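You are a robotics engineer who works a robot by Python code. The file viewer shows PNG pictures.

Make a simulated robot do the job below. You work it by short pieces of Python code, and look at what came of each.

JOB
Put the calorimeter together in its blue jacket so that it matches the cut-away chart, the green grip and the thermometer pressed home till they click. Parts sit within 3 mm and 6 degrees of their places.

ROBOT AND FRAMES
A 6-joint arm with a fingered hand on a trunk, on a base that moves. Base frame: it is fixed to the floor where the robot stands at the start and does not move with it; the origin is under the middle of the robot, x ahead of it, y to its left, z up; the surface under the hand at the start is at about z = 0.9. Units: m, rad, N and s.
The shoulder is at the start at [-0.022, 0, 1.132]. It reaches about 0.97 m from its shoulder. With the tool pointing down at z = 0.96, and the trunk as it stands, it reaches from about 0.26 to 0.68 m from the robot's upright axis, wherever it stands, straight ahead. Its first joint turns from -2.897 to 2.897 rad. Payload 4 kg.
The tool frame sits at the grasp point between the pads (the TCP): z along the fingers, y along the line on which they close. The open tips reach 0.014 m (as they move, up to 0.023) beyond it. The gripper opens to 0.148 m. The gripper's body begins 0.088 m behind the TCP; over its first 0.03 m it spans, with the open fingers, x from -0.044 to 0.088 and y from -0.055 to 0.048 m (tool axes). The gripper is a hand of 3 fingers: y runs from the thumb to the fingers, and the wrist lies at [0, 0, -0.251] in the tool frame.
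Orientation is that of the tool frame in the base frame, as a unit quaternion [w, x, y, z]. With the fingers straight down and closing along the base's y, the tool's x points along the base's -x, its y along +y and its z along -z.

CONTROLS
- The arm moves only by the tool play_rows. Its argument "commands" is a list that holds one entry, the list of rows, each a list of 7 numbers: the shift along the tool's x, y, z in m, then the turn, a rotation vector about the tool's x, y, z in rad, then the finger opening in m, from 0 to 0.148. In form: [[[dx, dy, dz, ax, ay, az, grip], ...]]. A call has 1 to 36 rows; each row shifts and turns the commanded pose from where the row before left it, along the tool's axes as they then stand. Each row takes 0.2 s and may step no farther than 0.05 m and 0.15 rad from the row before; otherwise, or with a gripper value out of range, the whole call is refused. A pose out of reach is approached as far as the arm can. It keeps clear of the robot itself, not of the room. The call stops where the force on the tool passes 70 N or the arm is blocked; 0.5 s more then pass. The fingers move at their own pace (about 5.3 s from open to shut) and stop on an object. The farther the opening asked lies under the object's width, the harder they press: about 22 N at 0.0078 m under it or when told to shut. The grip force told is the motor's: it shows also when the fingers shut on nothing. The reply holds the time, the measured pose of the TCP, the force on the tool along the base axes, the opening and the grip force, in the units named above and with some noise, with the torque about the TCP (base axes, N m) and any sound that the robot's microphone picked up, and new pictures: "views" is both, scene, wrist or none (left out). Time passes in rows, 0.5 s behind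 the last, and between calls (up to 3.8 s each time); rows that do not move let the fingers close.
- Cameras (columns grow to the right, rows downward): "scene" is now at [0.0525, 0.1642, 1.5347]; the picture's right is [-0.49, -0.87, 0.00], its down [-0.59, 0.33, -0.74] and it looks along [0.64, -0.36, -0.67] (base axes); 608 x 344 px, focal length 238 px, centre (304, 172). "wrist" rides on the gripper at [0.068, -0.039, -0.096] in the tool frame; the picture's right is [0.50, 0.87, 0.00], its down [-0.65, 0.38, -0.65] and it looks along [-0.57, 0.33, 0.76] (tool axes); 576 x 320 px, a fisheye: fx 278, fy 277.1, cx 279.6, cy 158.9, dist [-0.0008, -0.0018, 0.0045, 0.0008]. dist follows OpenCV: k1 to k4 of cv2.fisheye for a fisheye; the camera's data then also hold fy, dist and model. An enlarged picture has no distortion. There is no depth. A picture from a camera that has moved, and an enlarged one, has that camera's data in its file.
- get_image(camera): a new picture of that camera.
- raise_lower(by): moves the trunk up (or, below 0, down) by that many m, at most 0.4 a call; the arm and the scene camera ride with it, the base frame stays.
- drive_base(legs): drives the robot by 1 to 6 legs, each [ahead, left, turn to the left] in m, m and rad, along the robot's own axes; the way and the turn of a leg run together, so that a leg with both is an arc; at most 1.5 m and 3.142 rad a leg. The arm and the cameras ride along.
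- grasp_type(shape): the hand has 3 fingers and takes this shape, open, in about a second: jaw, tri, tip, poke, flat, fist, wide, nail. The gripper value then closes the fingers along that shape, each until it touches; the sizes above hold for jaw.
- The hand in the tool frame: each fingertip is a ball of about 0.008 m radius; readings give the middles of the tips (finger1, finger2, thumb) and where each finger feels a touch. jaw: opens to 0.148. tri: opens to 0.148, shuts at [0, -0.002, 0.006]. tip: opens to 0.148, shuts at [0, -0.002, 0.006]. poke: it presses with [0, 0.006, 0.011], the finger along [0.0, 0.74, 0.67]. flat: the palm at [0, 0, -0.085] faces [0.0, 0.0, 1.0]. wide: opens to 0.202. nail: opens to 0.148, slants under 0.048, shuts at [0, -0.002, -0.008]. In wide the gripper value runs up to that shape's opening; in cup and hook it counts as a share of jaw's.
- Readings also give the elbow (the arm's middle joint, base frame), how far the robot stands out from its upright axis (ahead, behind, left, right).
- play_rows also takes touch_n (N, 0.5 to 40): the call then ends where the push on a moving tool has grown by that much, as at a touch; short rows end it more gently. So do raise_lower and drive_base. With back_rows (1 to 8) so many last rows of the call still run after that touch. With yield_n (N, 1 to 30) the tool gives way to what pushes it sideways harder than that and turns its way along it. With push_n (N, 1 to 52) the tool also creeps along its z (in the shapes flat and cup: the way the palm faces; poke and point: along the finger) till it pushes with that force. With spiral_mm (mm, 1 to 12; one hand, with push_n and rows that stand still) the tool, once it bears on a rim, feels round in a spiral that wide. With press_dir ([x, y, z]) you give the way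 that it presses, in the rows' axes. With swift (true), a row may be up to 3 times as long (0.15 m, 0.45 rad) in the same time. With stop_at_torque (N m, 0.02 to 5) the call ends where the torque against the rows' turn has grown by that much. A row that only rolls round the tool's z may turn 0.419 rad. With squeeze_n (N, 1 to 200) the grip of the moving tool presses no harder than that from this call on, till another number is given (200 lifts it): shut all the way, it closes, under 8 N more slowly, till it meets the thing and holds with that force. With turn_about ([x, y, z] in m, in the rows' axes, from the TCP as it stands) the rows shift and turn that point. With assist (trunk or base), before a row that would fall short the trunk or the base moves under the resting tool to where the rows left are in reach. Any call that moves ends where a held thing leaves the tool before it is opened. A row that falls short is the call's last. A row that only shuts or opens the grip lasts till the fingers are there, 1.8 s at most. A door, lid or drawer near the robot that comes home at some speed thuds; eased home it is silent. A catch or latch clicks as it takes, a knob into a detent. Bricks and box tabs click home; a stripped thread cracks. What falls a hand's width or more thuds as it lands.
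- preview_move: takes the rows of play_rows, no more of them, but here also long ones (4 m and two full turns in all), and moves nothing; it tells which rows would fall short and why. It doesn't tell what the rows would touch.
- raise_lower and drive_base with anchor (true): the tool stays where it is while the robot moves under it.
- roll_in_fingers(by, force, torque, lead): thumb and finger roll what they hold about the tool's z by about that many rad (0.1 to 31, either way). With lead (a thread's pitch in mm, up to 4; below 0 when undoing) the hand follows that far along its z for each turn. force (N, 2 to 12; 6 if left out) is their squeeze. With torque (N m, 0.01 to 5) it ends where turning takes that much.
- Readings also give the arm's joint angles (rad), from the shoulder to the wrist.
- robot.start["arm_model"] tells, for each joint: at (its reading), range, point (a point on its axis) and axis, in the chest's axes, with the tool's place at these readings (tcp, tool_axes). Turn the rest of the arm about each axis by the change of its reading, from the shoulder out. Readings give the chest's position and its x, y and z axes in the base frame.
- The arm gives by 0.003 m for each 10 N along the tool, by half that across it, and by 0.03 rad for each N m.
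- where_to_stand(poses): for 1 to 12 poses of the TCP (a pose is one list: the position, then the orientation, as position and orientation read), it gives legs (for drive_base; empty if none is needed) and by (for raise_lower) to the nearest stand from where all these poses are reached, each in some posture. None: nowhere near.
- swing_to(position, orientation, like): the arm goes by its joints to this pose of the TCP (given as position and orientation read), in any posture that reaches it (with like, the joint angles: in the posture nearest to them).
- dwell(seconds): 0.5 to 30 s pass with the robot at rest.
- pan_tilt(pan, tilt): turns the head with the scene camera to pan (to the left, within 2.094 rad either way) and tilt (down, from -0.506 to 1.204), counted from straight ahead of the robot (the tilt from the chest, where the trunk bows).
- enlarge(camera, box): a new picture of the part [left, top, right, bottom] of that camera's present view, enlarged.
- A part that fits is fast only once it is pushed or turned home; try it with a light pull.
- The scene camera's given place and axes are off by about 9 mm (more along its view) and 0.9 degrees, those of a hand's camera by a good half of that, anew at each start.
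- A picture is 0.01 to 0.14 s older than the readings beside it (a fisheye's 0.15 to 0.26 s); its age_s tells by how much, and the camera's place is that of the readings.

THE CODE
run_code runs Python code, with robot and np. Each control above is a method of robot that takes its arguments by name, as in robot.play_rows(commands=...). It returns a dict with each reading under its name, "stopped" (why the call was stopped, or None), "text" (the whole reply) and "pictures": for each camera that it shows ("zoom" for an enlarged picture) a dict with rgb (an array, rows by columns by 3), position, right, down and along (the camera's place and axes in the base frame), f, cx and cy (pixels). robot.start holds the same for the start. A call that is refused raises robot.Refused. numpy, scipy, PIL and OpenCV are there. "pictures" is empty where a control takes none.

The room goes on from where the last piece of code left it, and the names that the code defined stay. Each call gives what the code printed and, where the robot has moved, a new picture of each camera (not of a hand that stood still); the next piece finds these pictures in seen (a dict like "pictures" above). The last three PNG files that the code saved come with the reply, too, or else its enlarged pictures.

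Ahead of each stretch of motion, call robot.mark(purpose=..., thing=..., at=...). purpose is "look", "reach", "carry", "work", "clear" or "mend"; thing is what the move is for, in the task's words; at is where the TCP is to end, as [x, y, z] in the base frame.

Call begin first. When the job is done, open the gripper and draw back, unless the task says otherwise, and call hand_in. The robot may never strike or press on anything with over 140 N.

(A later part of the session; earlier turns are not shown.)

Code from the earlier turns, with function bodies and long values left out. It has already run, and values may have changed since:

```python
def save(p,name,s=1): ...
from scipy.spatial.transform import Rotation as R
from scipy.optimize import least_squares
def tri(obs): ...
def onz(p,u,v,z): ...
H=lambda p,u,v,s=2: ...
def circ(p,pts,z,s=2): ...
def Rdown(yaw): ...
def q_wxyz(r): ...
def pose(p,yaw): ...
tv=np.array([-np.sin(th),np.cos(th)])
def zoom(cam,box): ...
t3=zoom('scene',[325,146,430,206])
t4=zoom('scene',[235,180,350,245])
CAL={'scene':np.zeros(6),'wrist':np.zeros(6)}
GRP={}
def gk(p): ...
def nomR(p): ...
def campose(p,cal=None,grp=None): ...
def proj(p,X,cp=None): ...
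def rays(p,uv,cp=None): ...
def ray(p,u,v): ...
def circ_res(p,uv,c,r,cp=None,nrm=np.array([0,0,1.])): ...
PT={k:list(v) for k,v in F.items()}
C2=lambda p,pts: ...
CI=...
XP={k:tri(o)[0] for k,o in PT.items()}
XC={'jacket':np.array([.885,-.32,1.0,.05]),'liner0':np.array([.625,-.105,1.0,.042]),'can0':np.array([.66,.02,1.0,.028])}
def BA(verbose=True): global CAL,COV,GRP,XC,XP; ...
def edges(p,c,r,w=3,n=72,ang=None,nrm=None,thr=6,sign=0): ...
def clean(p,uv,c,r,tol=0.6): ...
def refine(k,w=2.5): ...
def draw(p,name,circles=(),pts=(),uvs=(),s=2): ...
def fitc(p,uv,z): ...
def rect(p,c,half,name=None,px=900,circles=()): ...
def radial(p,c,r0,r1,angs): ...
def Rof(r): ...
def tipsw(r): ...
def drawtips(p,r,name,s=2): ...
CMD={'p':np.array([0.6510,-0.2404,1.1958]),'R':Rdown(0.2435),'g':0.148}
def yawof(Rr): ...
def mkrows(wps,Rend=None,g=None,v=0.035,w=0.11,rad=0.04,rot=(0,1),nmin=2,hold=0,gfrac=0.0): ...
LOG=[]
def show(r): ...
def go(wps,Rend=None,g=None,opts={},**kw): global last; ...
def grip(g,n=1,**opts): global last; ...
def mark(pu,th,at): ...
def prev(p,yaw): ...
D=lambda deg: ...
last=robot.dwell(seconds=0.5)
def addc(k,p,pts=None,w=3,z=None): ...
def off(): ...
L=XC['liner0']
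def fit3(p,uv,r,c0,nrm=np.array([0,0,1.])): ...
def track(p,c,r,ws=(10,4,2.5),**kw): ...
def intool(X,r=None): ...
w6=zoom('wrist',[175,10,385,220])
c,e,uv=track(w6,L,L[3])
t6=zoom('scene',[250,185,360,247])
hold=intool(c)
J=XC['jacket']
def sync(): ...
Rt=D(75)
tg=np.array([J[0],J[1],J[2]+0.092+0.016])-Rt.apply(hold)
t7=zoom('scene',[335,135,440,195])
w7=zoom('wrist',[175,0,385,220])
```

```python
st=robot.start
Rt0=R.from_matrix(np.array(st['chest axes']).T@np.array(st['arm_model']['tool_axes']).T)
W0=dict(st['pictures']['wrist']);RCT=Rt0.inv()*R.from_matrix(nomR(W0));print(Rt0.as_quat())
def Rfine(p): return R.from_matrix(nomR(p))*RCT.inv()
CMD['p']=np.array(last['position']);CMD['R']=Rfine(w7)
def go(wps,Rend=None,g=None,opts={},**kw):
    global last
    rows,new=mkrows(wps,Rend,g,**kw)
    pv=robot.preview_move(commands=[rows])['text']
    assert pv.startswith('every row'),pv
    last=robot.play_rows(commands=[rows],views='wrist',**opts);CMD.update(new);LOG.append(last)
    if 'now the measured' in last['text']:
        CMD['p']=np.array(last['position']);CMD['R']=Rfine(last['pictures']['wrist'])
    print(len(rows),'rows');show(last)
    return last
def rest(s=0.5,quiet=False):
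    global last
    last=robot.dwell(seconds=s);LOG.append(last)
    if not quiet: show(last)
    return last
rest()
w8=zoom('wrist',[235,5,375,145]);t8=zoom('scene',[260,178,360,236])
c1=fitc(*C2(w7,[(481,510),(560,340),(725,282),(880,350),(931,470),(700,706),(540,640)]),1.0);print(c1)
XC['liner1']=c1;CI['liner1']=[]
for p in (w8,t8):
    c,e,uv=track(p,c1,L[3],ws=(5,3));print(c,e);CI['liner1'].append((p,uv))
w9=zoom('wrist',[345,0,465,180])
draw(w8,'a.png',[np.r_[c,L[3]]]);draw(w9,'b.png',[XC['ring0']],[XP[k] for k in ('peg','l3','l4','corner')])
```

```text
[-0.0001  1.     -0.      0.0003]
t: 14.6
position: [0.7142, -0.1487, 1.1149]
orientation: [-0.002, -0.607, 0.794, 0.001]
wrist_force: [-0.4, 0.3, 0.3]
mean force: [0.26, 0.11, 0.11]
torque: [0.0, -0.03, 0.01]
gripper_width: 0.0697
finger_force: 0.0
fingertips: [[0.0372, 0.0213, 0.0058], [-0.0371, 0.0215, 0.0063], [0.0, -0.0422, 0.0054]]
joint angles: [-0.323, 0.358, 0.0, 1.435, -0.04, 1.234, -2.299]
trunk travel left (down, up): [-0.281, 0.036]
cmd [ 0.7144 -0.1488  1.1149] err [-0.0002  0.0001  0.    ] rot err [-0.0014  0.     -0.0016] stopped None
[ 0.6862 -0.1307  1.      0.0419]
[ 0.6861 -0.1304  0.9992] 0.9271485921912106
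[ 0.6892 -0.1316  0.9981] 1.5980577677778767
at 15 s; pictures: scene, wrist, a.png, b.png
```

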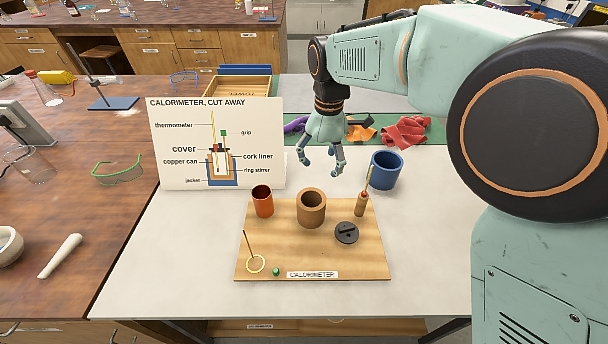

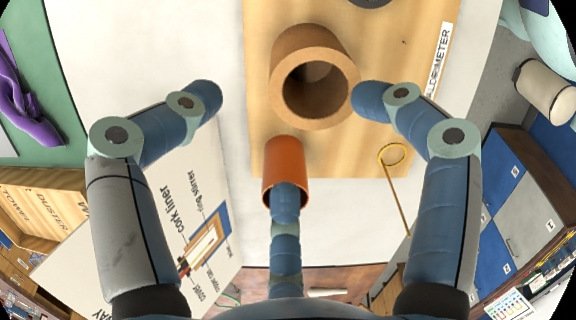

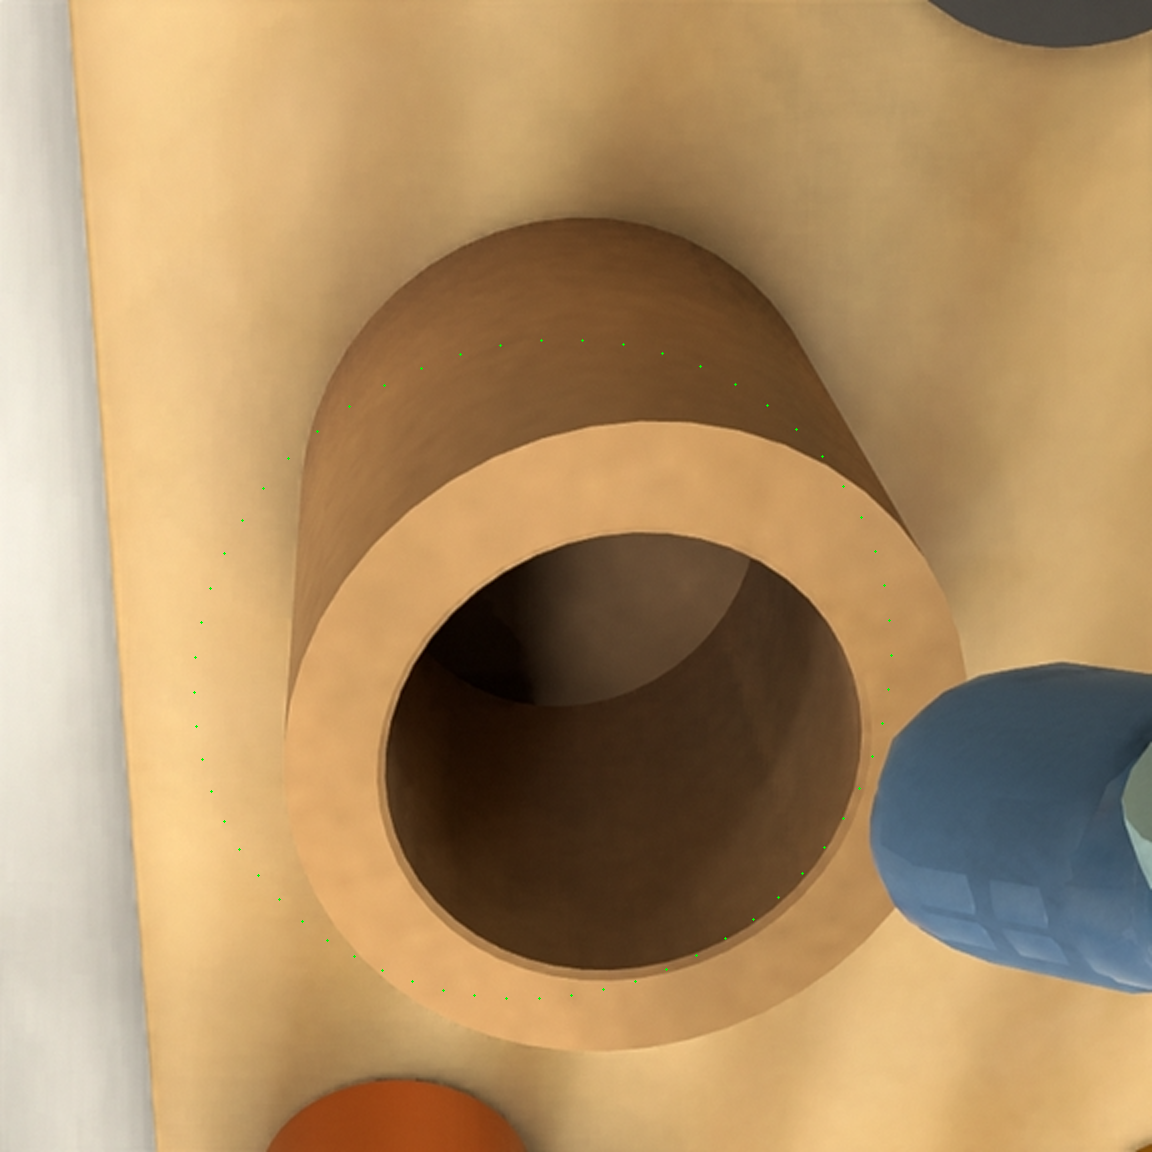

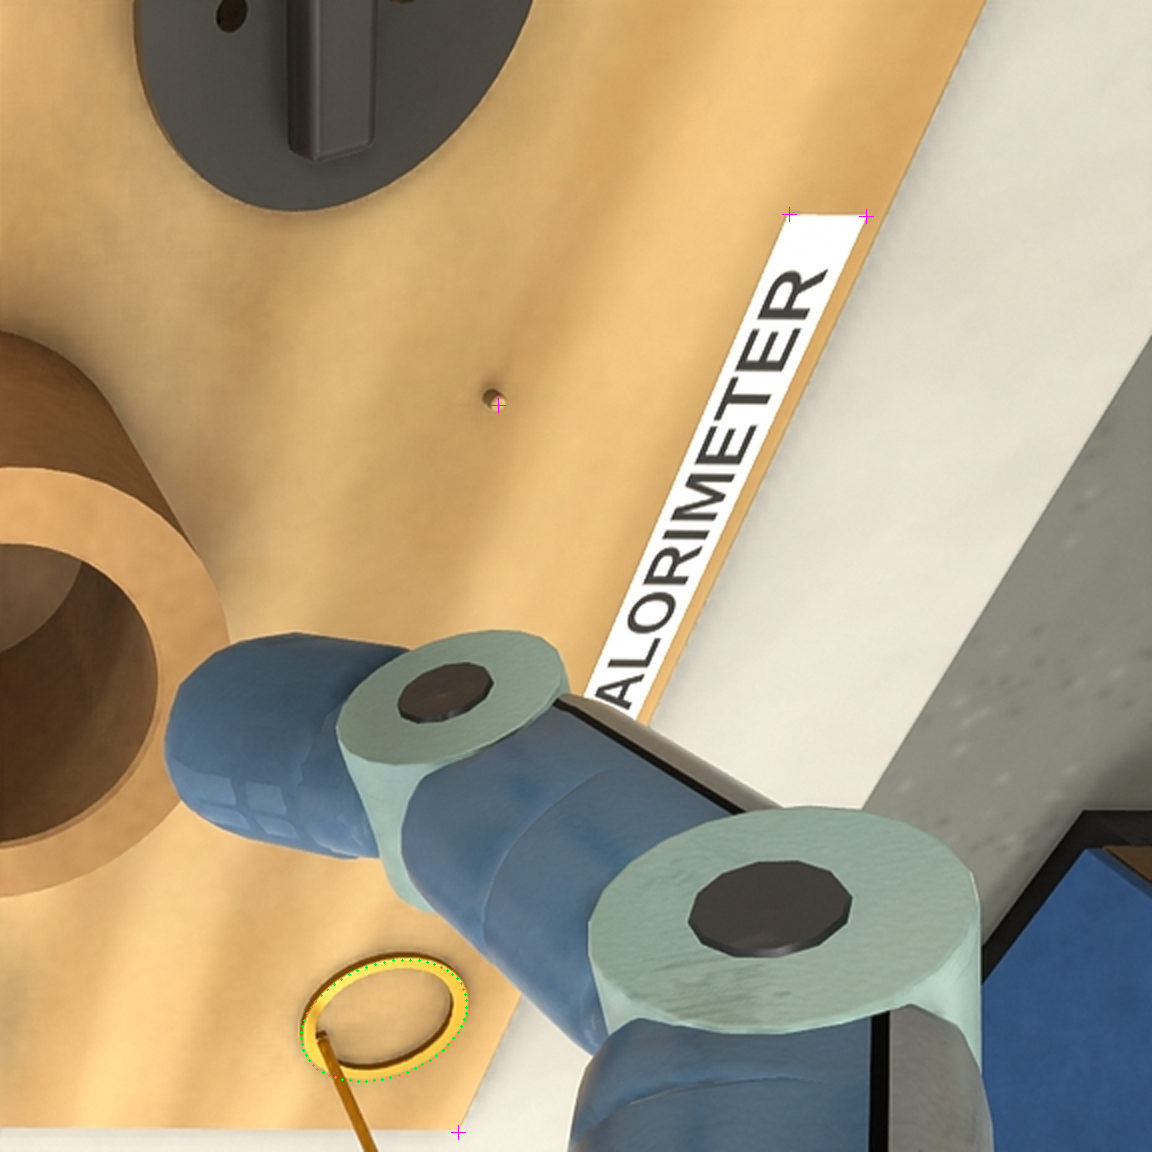

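```python
del XC['liner1'],CI['liner1']
addc('liner1',w8,[(285,760),(370,545),(655,421),(880,505),(960,650),(810,985),(600,1051),(400,980)],z=1.0);addc('liner1',t8)
PT['peg'].append(H(w9,498.5,404.5));PT['l4'].append(H(w9,789,213.5));PT['l3'].append(H(w9,868,215.5));PT['corner'].append(H(w9,458,1130));PT['smallhole'].append(H(w9,231.5,14))
BA(False);L=XC['liner1'];J=XC['jacket'];print(L,J,CAL)
assert np.linalg.norm(L[:2]-[0.677,-0.126])<0.01
mark('mend','cork liner',[L[0],L[1],0.9945])
go([[L[0],L[1],1.06],[L[0],L[1],1.012]],D(75),0.106,v=0.016,rad=.03)
assert last['gripper_width']>0.1
go([np.array([L[0],L[1],0.9945])-off()],v=0.006);
```

```text
liner1 56
liner1 69
[ 0.6768 -0.1262  0.9992  0.0423] [ 0.8951 -0.3331  0.9969  0.051 ] {'scene': array([-0.004 ,  0.0043, -0.0034,  0.0008,  0.0002,  0.0004]), 'wrist': array([-0.0036,  0.0026, -0.0071, -0.0019, -0.0027, -0.002 ])}
10 rows
t: 16.9
position: [0.6743, -0.126, 1.0135]
orientation: [-0.002, -0.607, 0.794, 0.001]
wrist_force: [0.3, 0.0, 0.7]
torque: [-0.01, -0.01, 0.01]
gripper_width: 0.1024
finger_force: 0.0
fingertips: [[0.0522, 0.031, 0.0058], [-0.0521, 0.0303, 0.0064], [0.0, -0.0609, 0.0067]]
joint angles: [-0.391, 0.415, 0.0, 1.667, -0.058, 0.949, -2.211]
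joints allow a turn about the tool's z of: [5.236, -0.698]
trunk travel left (down, up): [-0.281, 0.036]
cmd [ 0.6768 -0.1262  1.012 ] err [-0.0025  0.0002  0.0015] rot err [-0.0008  0.0044 -0.0036] stopped None
6 rows
t: 18.5
position: [0.6771, -0.1263, 0.9936]
orientation: [-0.002, -0.607, 0.794, 0.001]
wrist_force: [0.2, -0.2, -0.9]
torque: [-0.02, 0.02, -0.02]
gripper_width: 0.1024
finger_force: 0.0
fingertips: [[0.0522, 0.031, 0.0058], [-0.0521, 0.0303, 0.0064], [0.0, -0.0609, 0.0067]]
joint angles: [-0.386, 0.443, 0.0, 1.677, -0.059, 0.908, -2.213]
joints allow a turn about the tool's z of: [5.236, -0.698]
trunk travel left (down, up): [-0.281, 0.036]
cmd [ 0.6794 -0.1265  0.993 ] err [-0.0023  0.0002  0.0006] rot err [-0.0008  0.0044 -0.0036] stopped None
at 19 s; pictures: scene, wrist
```

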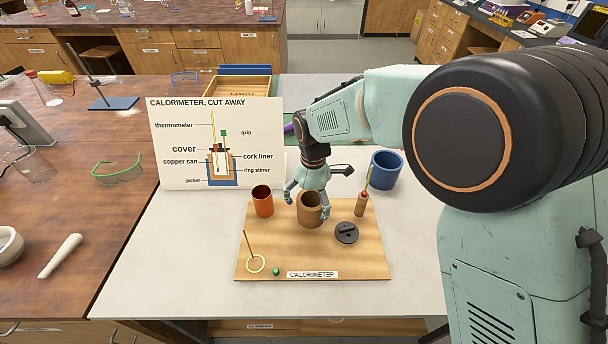

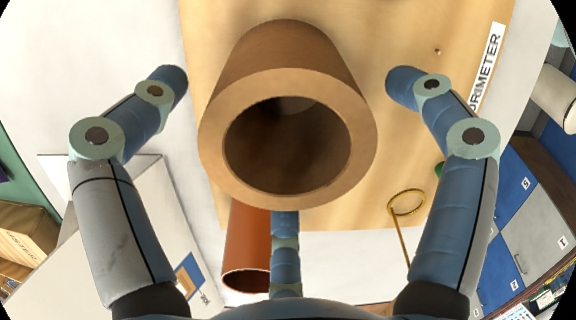

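```python
grip(0.0,squeeze_n=20)
wa=zoom('wrist',[175,10,395,230]);c,e,uv=track(wa,L,L[3]);print('in hand',c,e,intool(c))
mark('carry','cork liner',[J[0],J[1],1.01])
go([CMD['p']+[0,0,0.02]],v=0.008,hold=2)
wb=zoom('wrist',[175,10,395,230]);c,e,uv=track(wb,c+[0,0,.02],L[3]);print('in hand',c,e,intool(c))
draw(wb,'a.png',[np.r_[c,L[3]],np.r_[c-[0,0,.091],L[3]]],uvs=uv)
```

```text
t: 20.5
position: [0.6772, -0.1263, 0.9934]
orientation: [-0.002, -0.607, 0.794, 0.001]
wrist_force: [0.3, -0.2, 0.3]
mean force: [-0.18, 0.25, -0.05]
torque: [0.0, 0.01, -0.04]
gripper_width: 0.0767
finger_force: 20.2
fingertips: [[0.0393, 0.0231, 0.0039], [-0.041, 0.0237, 0.0049], [0.0007, -0.0459, 0.0064]]
touch: [[0.0361, 0.0204, 0.0048], [-0.0371, 0.0208, 0.0051], [-0.0001, -0.042, 0.0055]]
joint angles: [-0.386, 0.443, 0.0, 1.677, -0.059, 0.908, -2.213]
joints allow a turn about the tool's z of: [5.236, -0.698]
trunk travel left (down, up): [-0.281, 0.036]
cmd [ 0.6794 -0.1265  0.993 ] err [-0.0022  0.0002  0.0004] rot err [-0.0008  0.0044 -0.0036] stopped None
in hand [ 0.6767 -0.1255  0.9999] 0.20623008751153565 [-0.0006  0.0007 -0.0065]
7 rows
t: 22.0
position: [0.6798, -0.1249, 1.0143]
orientation: [-0.002, -0.607, 0.794, 0.001]
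wrist_force: [0.0, 0.4, 0.2]
mean force: [-0.27, -0.34, -1.16]
torque: [0.02, -0.01, 0.02]
gripper_width: 0.0767
finger_force: 20.2
fingertips: [[0.0393, 0.0231, 0.0039], [-0.041, 0.0237, 0.0049], [0.0007, -0.0459, 0.0064]]
touch: [[0.035, 0.0196, 0.0048], [-0.0367, 0.0212, 0.0048], [-0.0011, -0.0422, 0.0057]]
joint angles: [-0.387, 0.419, 0.0, 1.655, -0.058, 0.956, -2.215]
joints allow a turn about the tool's z of: [5.236, -0.698]
trunk travel left (down, up): [-0.281, 0.036]
cmd [ 0.6794 -0.1265  1.013 ] err [0.0004 0.0016 0.0013] rot err [-0.0008  0.0044 -0.0036] stopped None
in hand [ 0.6779 -0.1254  1.0209] 0.29210149100119287 [ 0.001   0.0018 -0.0066]
at 22 s; pictures: scene, wrist, a.png
```

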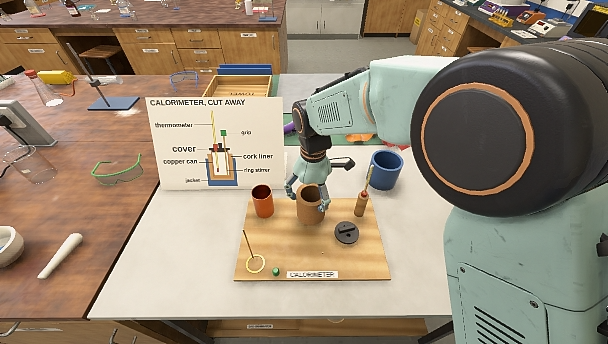

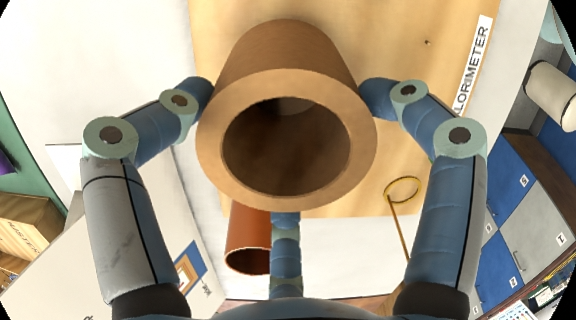

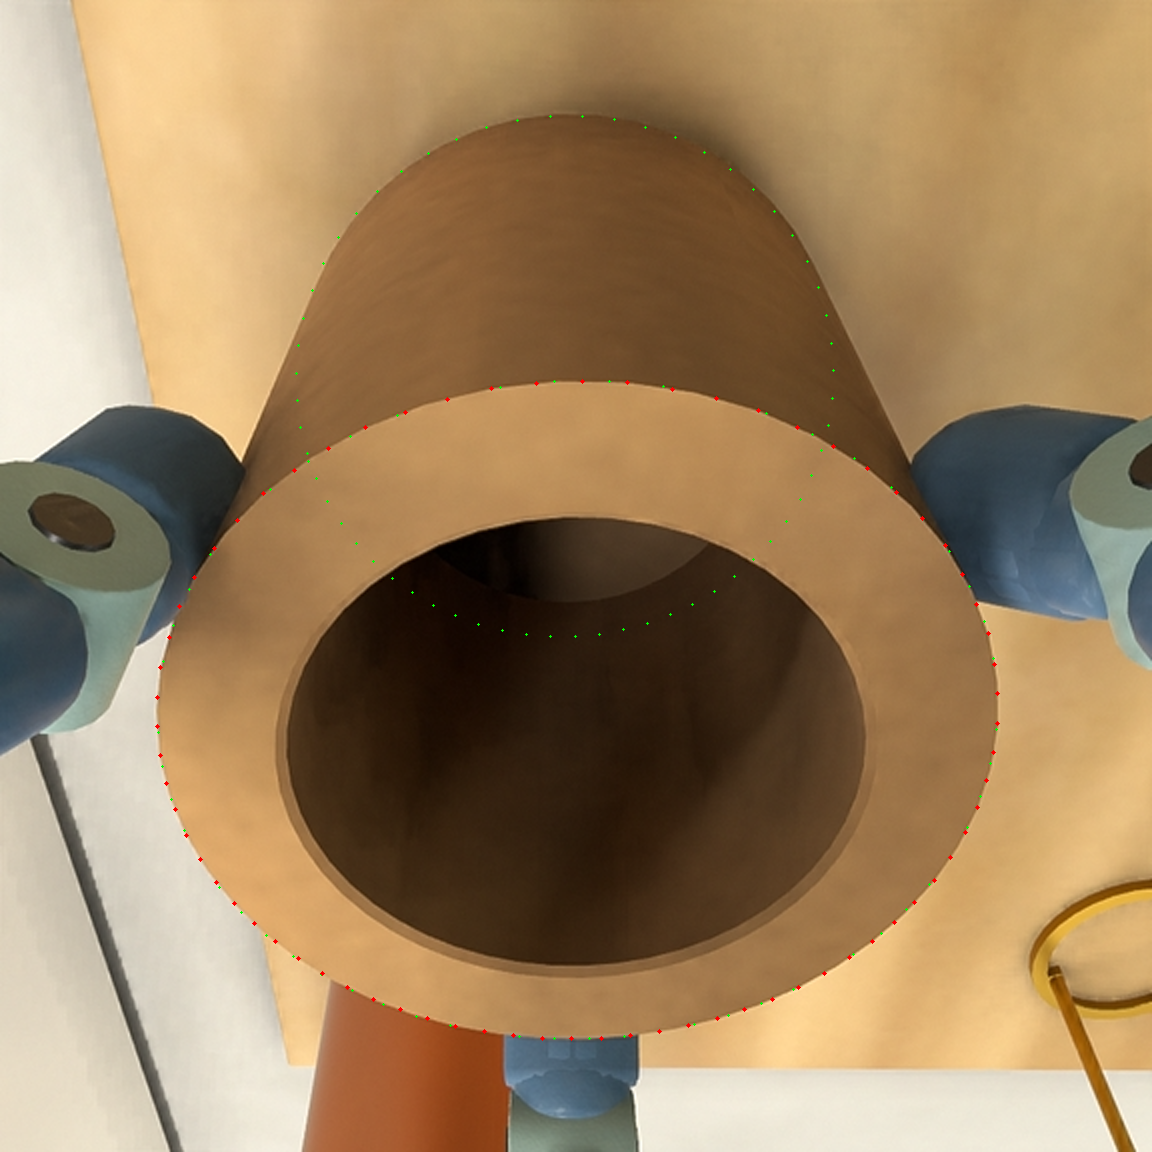

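```python
hold=intool(c)
Rt=D(75);tg=np.array([J[0],J[1],J[2]+0.092+0.014])-Rt.apply(hold)
go([CMD['p']+[0,0,0.04],[0.825,-0.195,1.115],tg+[0,0,.016],tg],Rt,v=0.02,rad=[.03,.08,.014],hold=2)
w7=zoom('wrist',[175,0,395,230]);t7=zoom('scene',[335,135,440,195])
c,e,uv=track(w7,np.array(last['position'])+Rof(last).apply(hold),L[3]);print('in hand',c,e,intool(c))
draw(t7,'a.png',[J,np.r_[c-[0,0,.091],L[3]]]);draw(w7,'b.png',[J,np.r_[c,L[3]],np.r_[c-[0,0,.091],L[3]]])
```

```text
23 rows
t: 26.7
position: [0.8961, -0.3339, 1.098]
orientation: [-0.002, -0.607, 0.794, 0.001]
wrist_force: [0.5, -0.4, -0.2]
mean force: [0.04, -0.41, -0.72]
torque: [0.02, -0.03, -0.02]
gripper_width: 0.0771
finger_force: 19.8
fingertips: [[0.0393, 0.0231, 0.0039], [-0.041, 0.0237, 0.0049], [0.0007, -0.0459, 0.0064]]
touch: [[0.0363, 0.0211, 0.0056], [-0.0371, 0.021, 0.0051], [-0.0017, -0.0417, 0.0057]]
joint angles: [0.098, 0.723, 0.0, 0.84, 0.012, 1.459, -2.731]
joints allow a turn about the tool's z of: [5.585, -0.175]
trunk travel left (down, up): [-0.281, 0.036]
cmd [ 0.8971 -0.3326  1.0963] err [-0.001  -0.0013  0.0017] rot err [-0.0008  0.0044 -0.0036] stopped None
in hand [ 0.895  -0.3317  1.1042] 0.2364147431909316 [-0.0018  0.0016 -0.0062]
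at 27 s; pictures: scene, wrist, a.png, b.png
```

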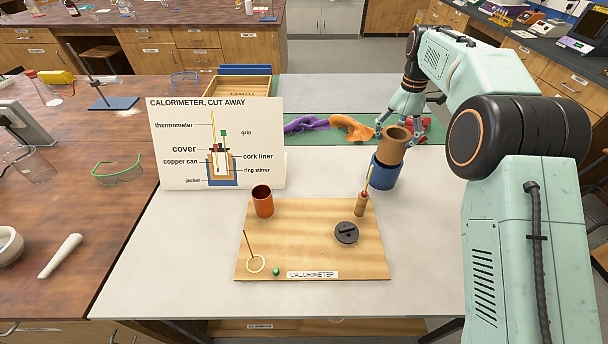

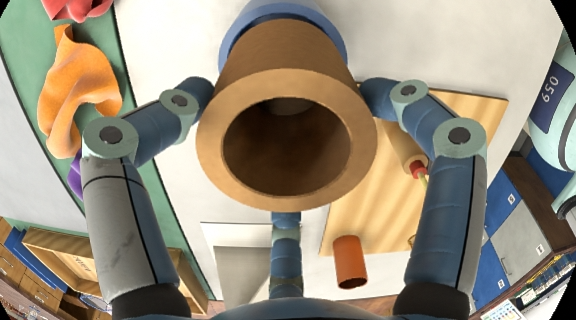

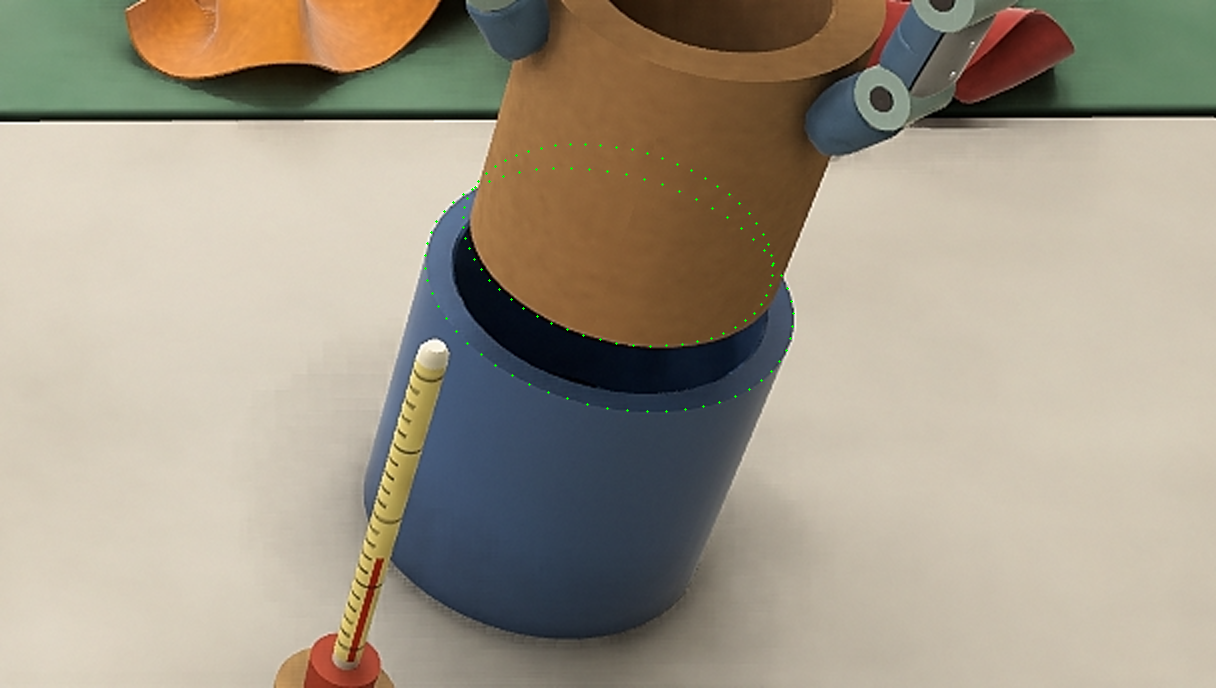

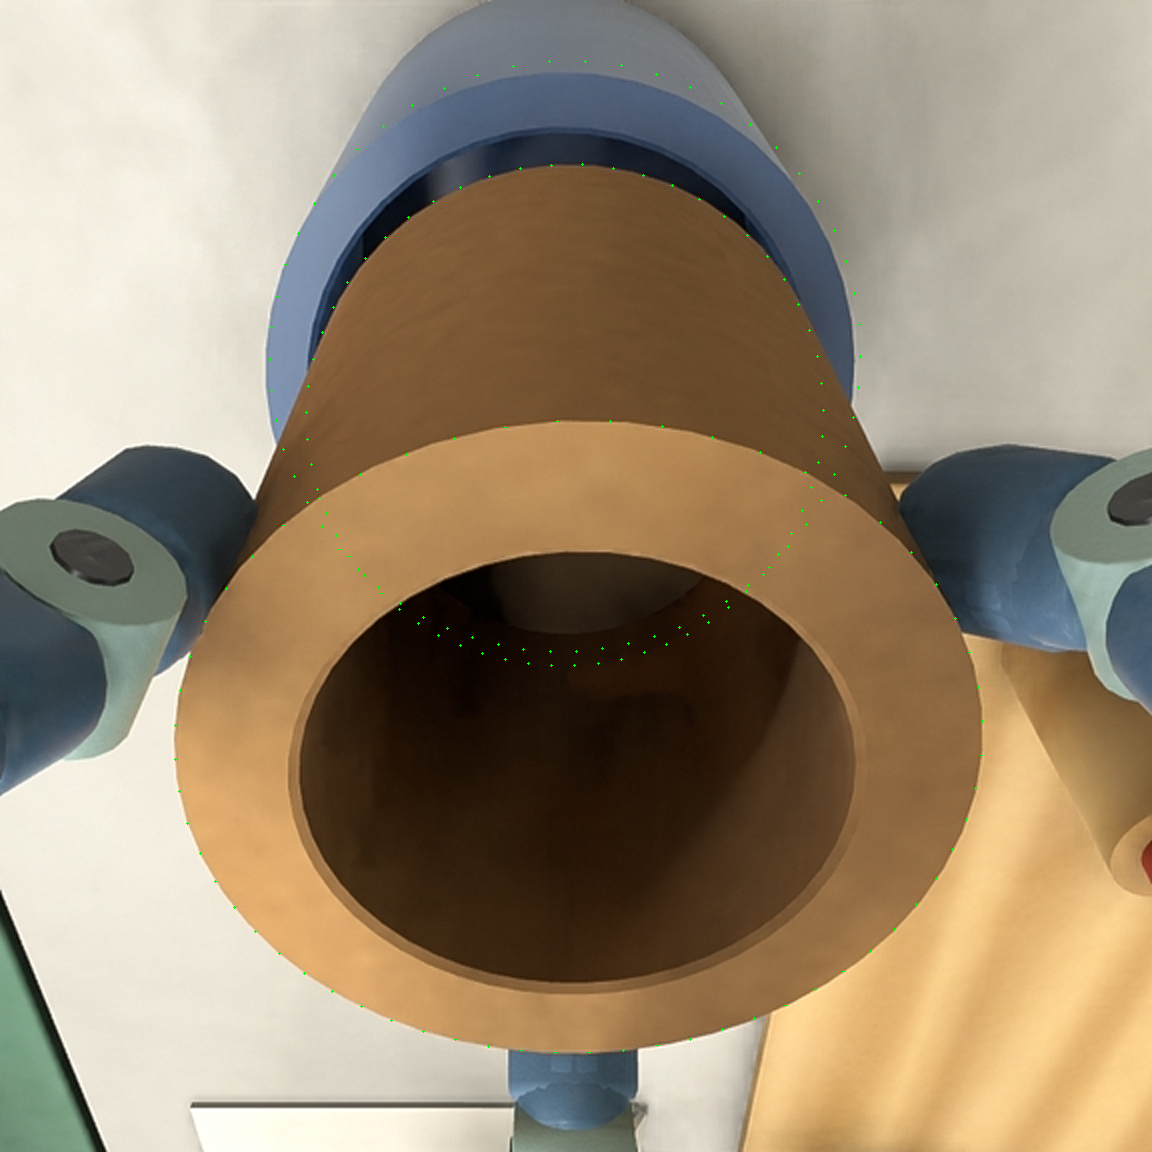

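```python
for r in LOG:
    if 'wrist' in r['pictures']:
        p=dict(r['pictures']['wrist']);print(r['t'],intool(p['position'],r),Rfine(p).inv().apply(p['position']-np.array(r['position'])),(Rfine(p)*Rof(r).inv()).as_rotvec())
print(w7['position'],last['pictures']['wrist']['position'],seen['wrist']['position'])
cj,e,uv=track(w7,J,J[3],ws=(8,4,2.5),ang=np.arange(-165,15,3));print('jacket in wrist',cj,e,len(uv))
cb,e,uv=track(w7,c-[0,0,.091],L[3],ws=(4,2.5),ang=np.arange(-130,-20,3));print('bottom in wrist',cb,e,len(uv),fitc(w7,uv,c[2]-.091))
t9=zoom('scene',[345,115,445,172])
ct,e,uv=track(t9,c,L[3],ws=(5,2.5));print('top in scene',ct,e,fitc(t9,uv,c[2]))
```

```text
16.9 [ 0.0682 -0.0388 -0.0964] [ 0.0681 -0.039  -0.0965] [ 0.001  -0.002   0.0002]
18.5 [ 0.0686 -0.0384 -0.0965] [ 0.0684 -0.0386 -0.0966] [ 0.0015 -0.0021 -0.0005]
22.0 [ 0.0701 -0.0373 -0.0968] [ 0.0701 -0.0374 -0.0968] [-0.0003 -0.0014  0.0003]
26.7 [ 0.0671 -0.0377 -0.0962] [ 0.0671 -0.0376 -0.0963] [0.0012 0.0003 0.0008]
[ 0.9153 -0.4085  1.1942] [ 0.9153 -0.4085  1.1942] [ 0.9153 -0.4085  1.1942]
jacket in wrist [ 0.8957 -0.3315  0.997 ] 0.09297712884299865 58
bottom in wrist [ 0.8947 -0.3319  1.0137] 0.08444016508168557 37 [ 0.8947 -0.3316  1.0132  0.0424]
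top in scene [ 0.8953 -0.3337  1.1041] 0.20200570121140088 [ 0.8952 -0.3337  1.1042  0.0423]
at 27 s; pictures: 113_zoom.png
```

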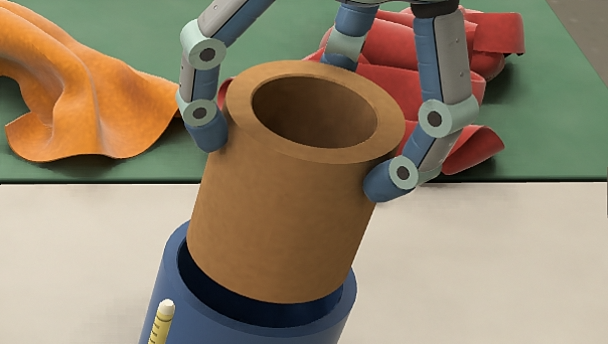

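```python
CI['jacket'].append((w7,track(w7,J,J[3],ws=(8,4,2.5),ang=np.arange(-165,15,3))[2]))
CI['linerH']=[(w7,track(w7,c,L[3])[2]),(t9,uv)];XC['linerH']=np.r_[c,L[3]]
BA(False);J=XC['jacket'];print(J,CAL,GRP[gk(w7)])
CAMT=np.array([0.068,-0.039,-0.096])
def tcp(p=None):
    p=p or dict(robot.get_image(camera='wrist')['pictures']['wrist']);Rr=Rfine(p)
    return p['position']-Rr.apply(CAMT),Rr
def intool(X,p): t,Rr=tcp(p);return Rr.inv().apply(np.array(X)-t)
def sync(p=None): t,Rr=tcp(p);print('sync',t-CMD['p'],(Rr*CMD['R'].inv()).as_rotvec());CMD['p']=t;CMD['R']=Rr
sync(w7);p0=CMD['p'].copy()
go([p0+[.0009,.0004,-.006],p0+[.0009,.0004,-.091]],v=0.005,rad=.003,opts=dict(touch_n=4))
print(tcp()[0])
```

```text
[ 0.8956 -0.3319  0.9971  0.051 ] {'scene': array([-0.003 ,  0.0044, -0.0027,  0.001 , -0.0019, -0.0013]), 'wrist': array([-0.0038,  0.0026, -0.0068, -0.0021, -0.0016, -0.0041])} [ 0.0003 -0.0002 -0.0002  0.0003  0.0001 -0.0001]
sync [-0.0021 -0.      0.002 ] [ 0.0003  0.0047 -0.0028]
21 rows
t: 31.3
position: [0.8953, -0.3323, 1.0128]
orientation: [-0.002, -0.607, 0.794, 0.001]
wrist_force: [0.1, -0.9, 0.3]
torque: [0.01, 0.03, 0.0]
gripper_width: 0.077
finger_force: 19.7
fingertips: [[0.0398, 0.0224, 0.0058], [-0.041, 0.0237, 0.0049], [0.0007, -0.0459, 0.0064]]
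touch: [[0.0355, 0.0204, 0.006], [-0.0374, 0.0217, 0.0062], [-0.001, -0.0413, 0.0063]]
joint angles: [0.096, 0.766, 0.0, 1.004, 0.012, 1.251, -2.731]
joints allow a turn about the tool's z of: [5.585, -0.175]
trunk travel left (down, up): [-0.281, 0.036]
stopped in row 21: the force on the tool changed by as much as was asked; the commanded pose now lies on the row's line, as far along as the tool got
cmd [ 0.8959 -0.3322  1.0073] err [-0.0006 -0.0001  0.0055] rot err [-0.0012 -0.0003 -0.0008] stopped stopped in row 21: the force on the tool changed by as much as was asked; the commanded pose now lies on the row's line, as far along as the tool got
[ 0.8938 -0.3317  1.0147]
at 31 s; pictures: scene, wrist
```

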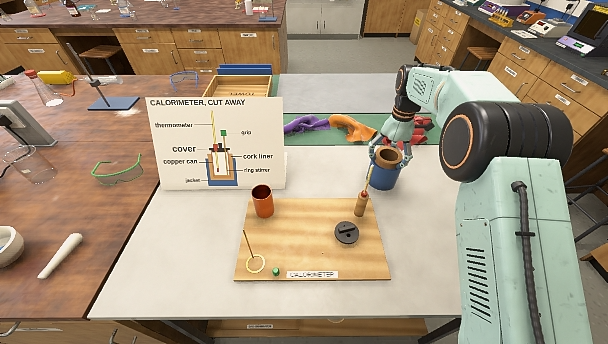

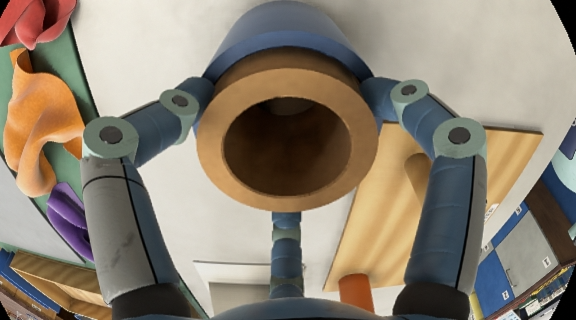

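```python
wa=zoom('wrist',[175,0,395,230]);t_,R_=tcp(wa)
c,e,uv=track(wa,t_+[0,0,.006],L[3]);print('held',c,e,intool(c,wa))
sync(wa)
mark('clear','cork liner',t_+[0,0,.05])
grip(0.098)
wb=zoom('wrist',[175,0,395,230]);c,e,uv=track(wb,[J[0],J[1],1.015],L[3],ws=(14,8,4,2.5));print('free',c,e,tcp(wb)[0])
ta=zoom('scene',[335,135,440,195]);draw(ta,'a.png',[J,np.r_[c,L[3]]]);draw(wb,'b.png',[J,np.r_[c,L[3]]])
```

```text
held [ 0.8936 -0.3308  1.0204] 0.12027864196031708 [-0.0009  0.0004 -0.0057]
sync [-0.0021  0.0005  0.0074] [ 0.0011 -0.0012  0.0002]
t: 32.5
position: [0.8966, -0.3314, 1.0137]
orientation: [-0.002, -0.607, 0.794, 0.001]
wrist_force: [-0.3, 0.1, -0.1]
mean force: [-0.36, -0.3, 0.29]
torque: [0.01, 0.02, 0.02]
gripper_width: 0.0988
finger_force: 0.0
fingertips: [[0.0497, 0.029, 0.0055], [-0.0503, 0.0293, 0.0058], [-0.0004, -0.0565, 0.0063]]
joint angles: [0.094, 0.77, 0.0, 0.998, 0.012, 1.253, -2.73]
joints allow a turn about the tool's z of: [5.585, -0.175]
trunk travel left (down, up): [-0.281, 0.036]
cmd [ 0.8938 -0.3317  1.0147] err [ 0.0028  0.0003 -0.001 ] rot err [-0.0023  0.0009 -0.001 ] stopped None
free [ 0.8941 -0.3322  1.0127] 0.08677902584321184 [ 0.8957 -0.3307  1.013 ]
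at 33 s; pictures: scene, wrist, a.png, b.png
```

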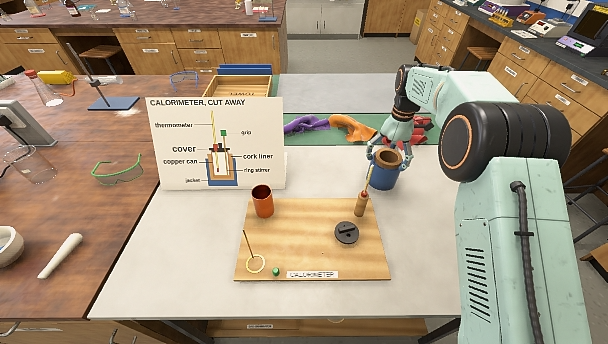

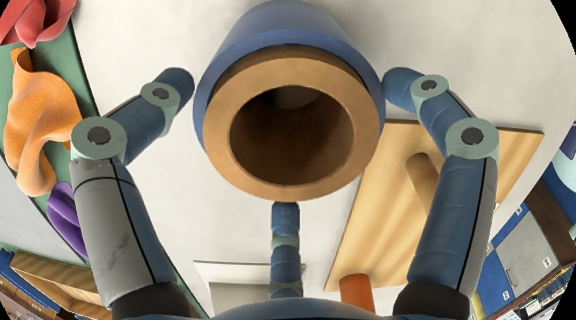

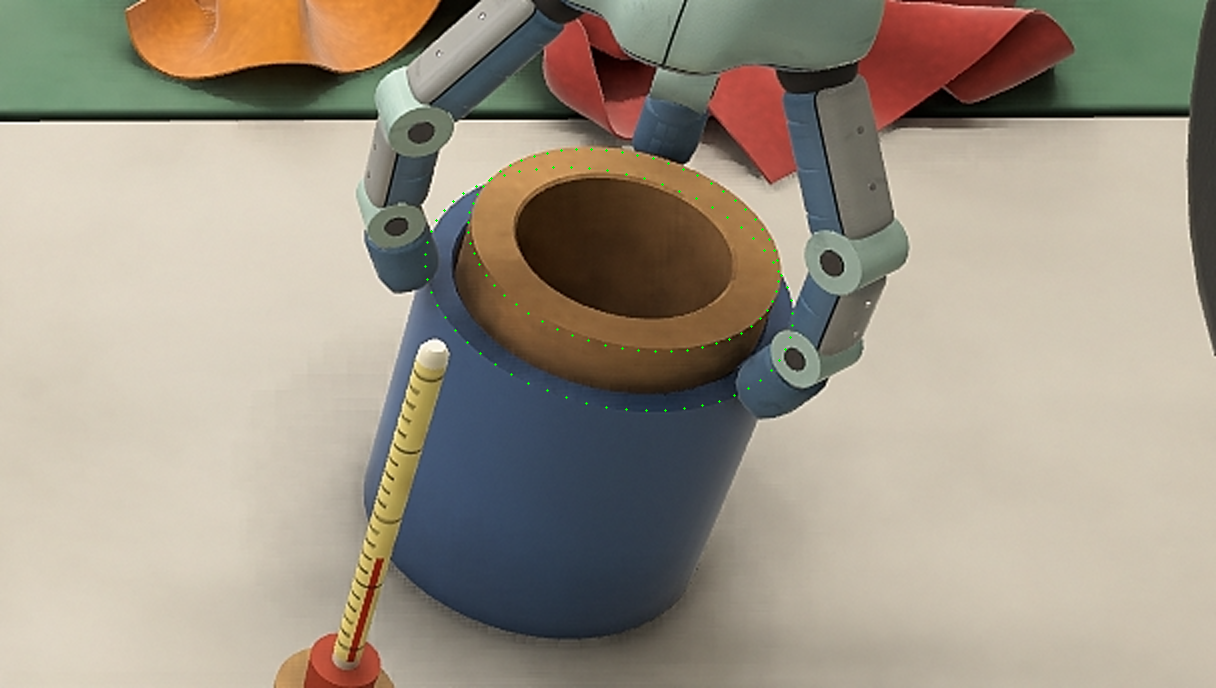

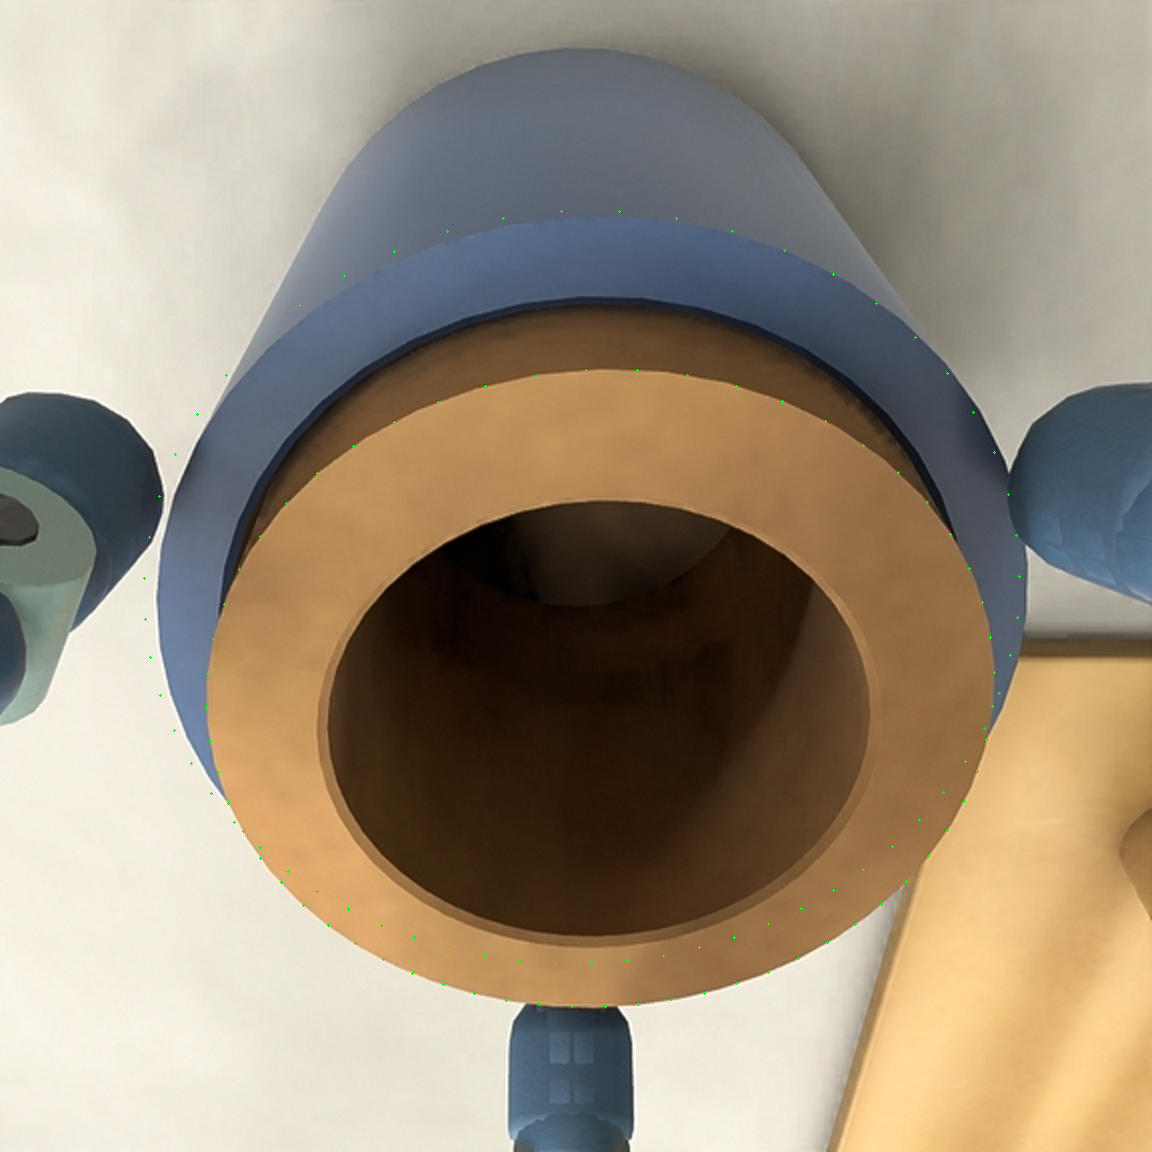

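```python
LS=c.copy()
S=dict(seen['scene']);S['cam']='scene'
o,d=ray(S,283,97);cb=np.array([0.7705,-0.0148]);s_=((cb-o[:2])@tv)/(d[:2]@tv);ct=o+s_*d;print('chart top right',ct)
assert ct[0]>0.82
C=XC['can0'];print(C)
sync(wb)
mark('reach','copper can',[C[0],C[1],0.998])
go([CMD['p']+[0,0,.06],[0.805,-0.18,1.08],[C[0],C[1],1.07],[C[0],C[1],1.022]],D(75),0.078,v=0.028,rad=[.035,.08,.04],gfrac=.15,hold=2)
wa=zoom('wrist',[205,30,365,190]);c,e,uv=track(wa,C,C[3],ws=(2.5,2.5));print(c,e,intool(c,wa),tcp(wa)[0])
draw(wa,'a.png',[C],uvs=uv)
```

```text
chart top right [0.9175 0.0219 1.1625]
[0.6657 0.018  1.0022 0.0283]
sync [ 0.0019  0.0011 -0.0017] [-0.0013  0.0016  0.0003]
22 rows
t: 37.0
position: [0.6664, 0.0174, 1.0189]
orientation: [0.0, -0.608, 0.794, -0.001]
wrist_force: [0.4, -0.3, -0.3]
mean force: [0.1, -0.13, 0.08]
torque: [-0.03, -0.01, -0.01]
gripper_width: 0.0774
finger_force: 0.0
fingertips: [[0.0415, 0.024, 0.0057], [-0.0407, 0.0229, 0.0062], [0.0, -0.0466, 0.0065]]
joint angles: [-0.599, 0.644, 0.0, 1.258, -0.082, 1.138, -2.004]
joints allow a turn about the tool's z of: [4.887, -0.873]
trunk travel left (down, up): [-0.281, 0.036]
cmd [0.6657 0.018  1.022 ] err [ 0.0007 -0.0006 -0.0031] rot err [-0.0016 -0.0012 -0.002 ] stopped None
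[0.6657 0.0179 1.0017] 0.5105891972837191 [-0.0008 -0.0004  0.0169] [0.6651 0.0173 1.0186]
at 37 s; pictures: scene, wrist, a.png
```

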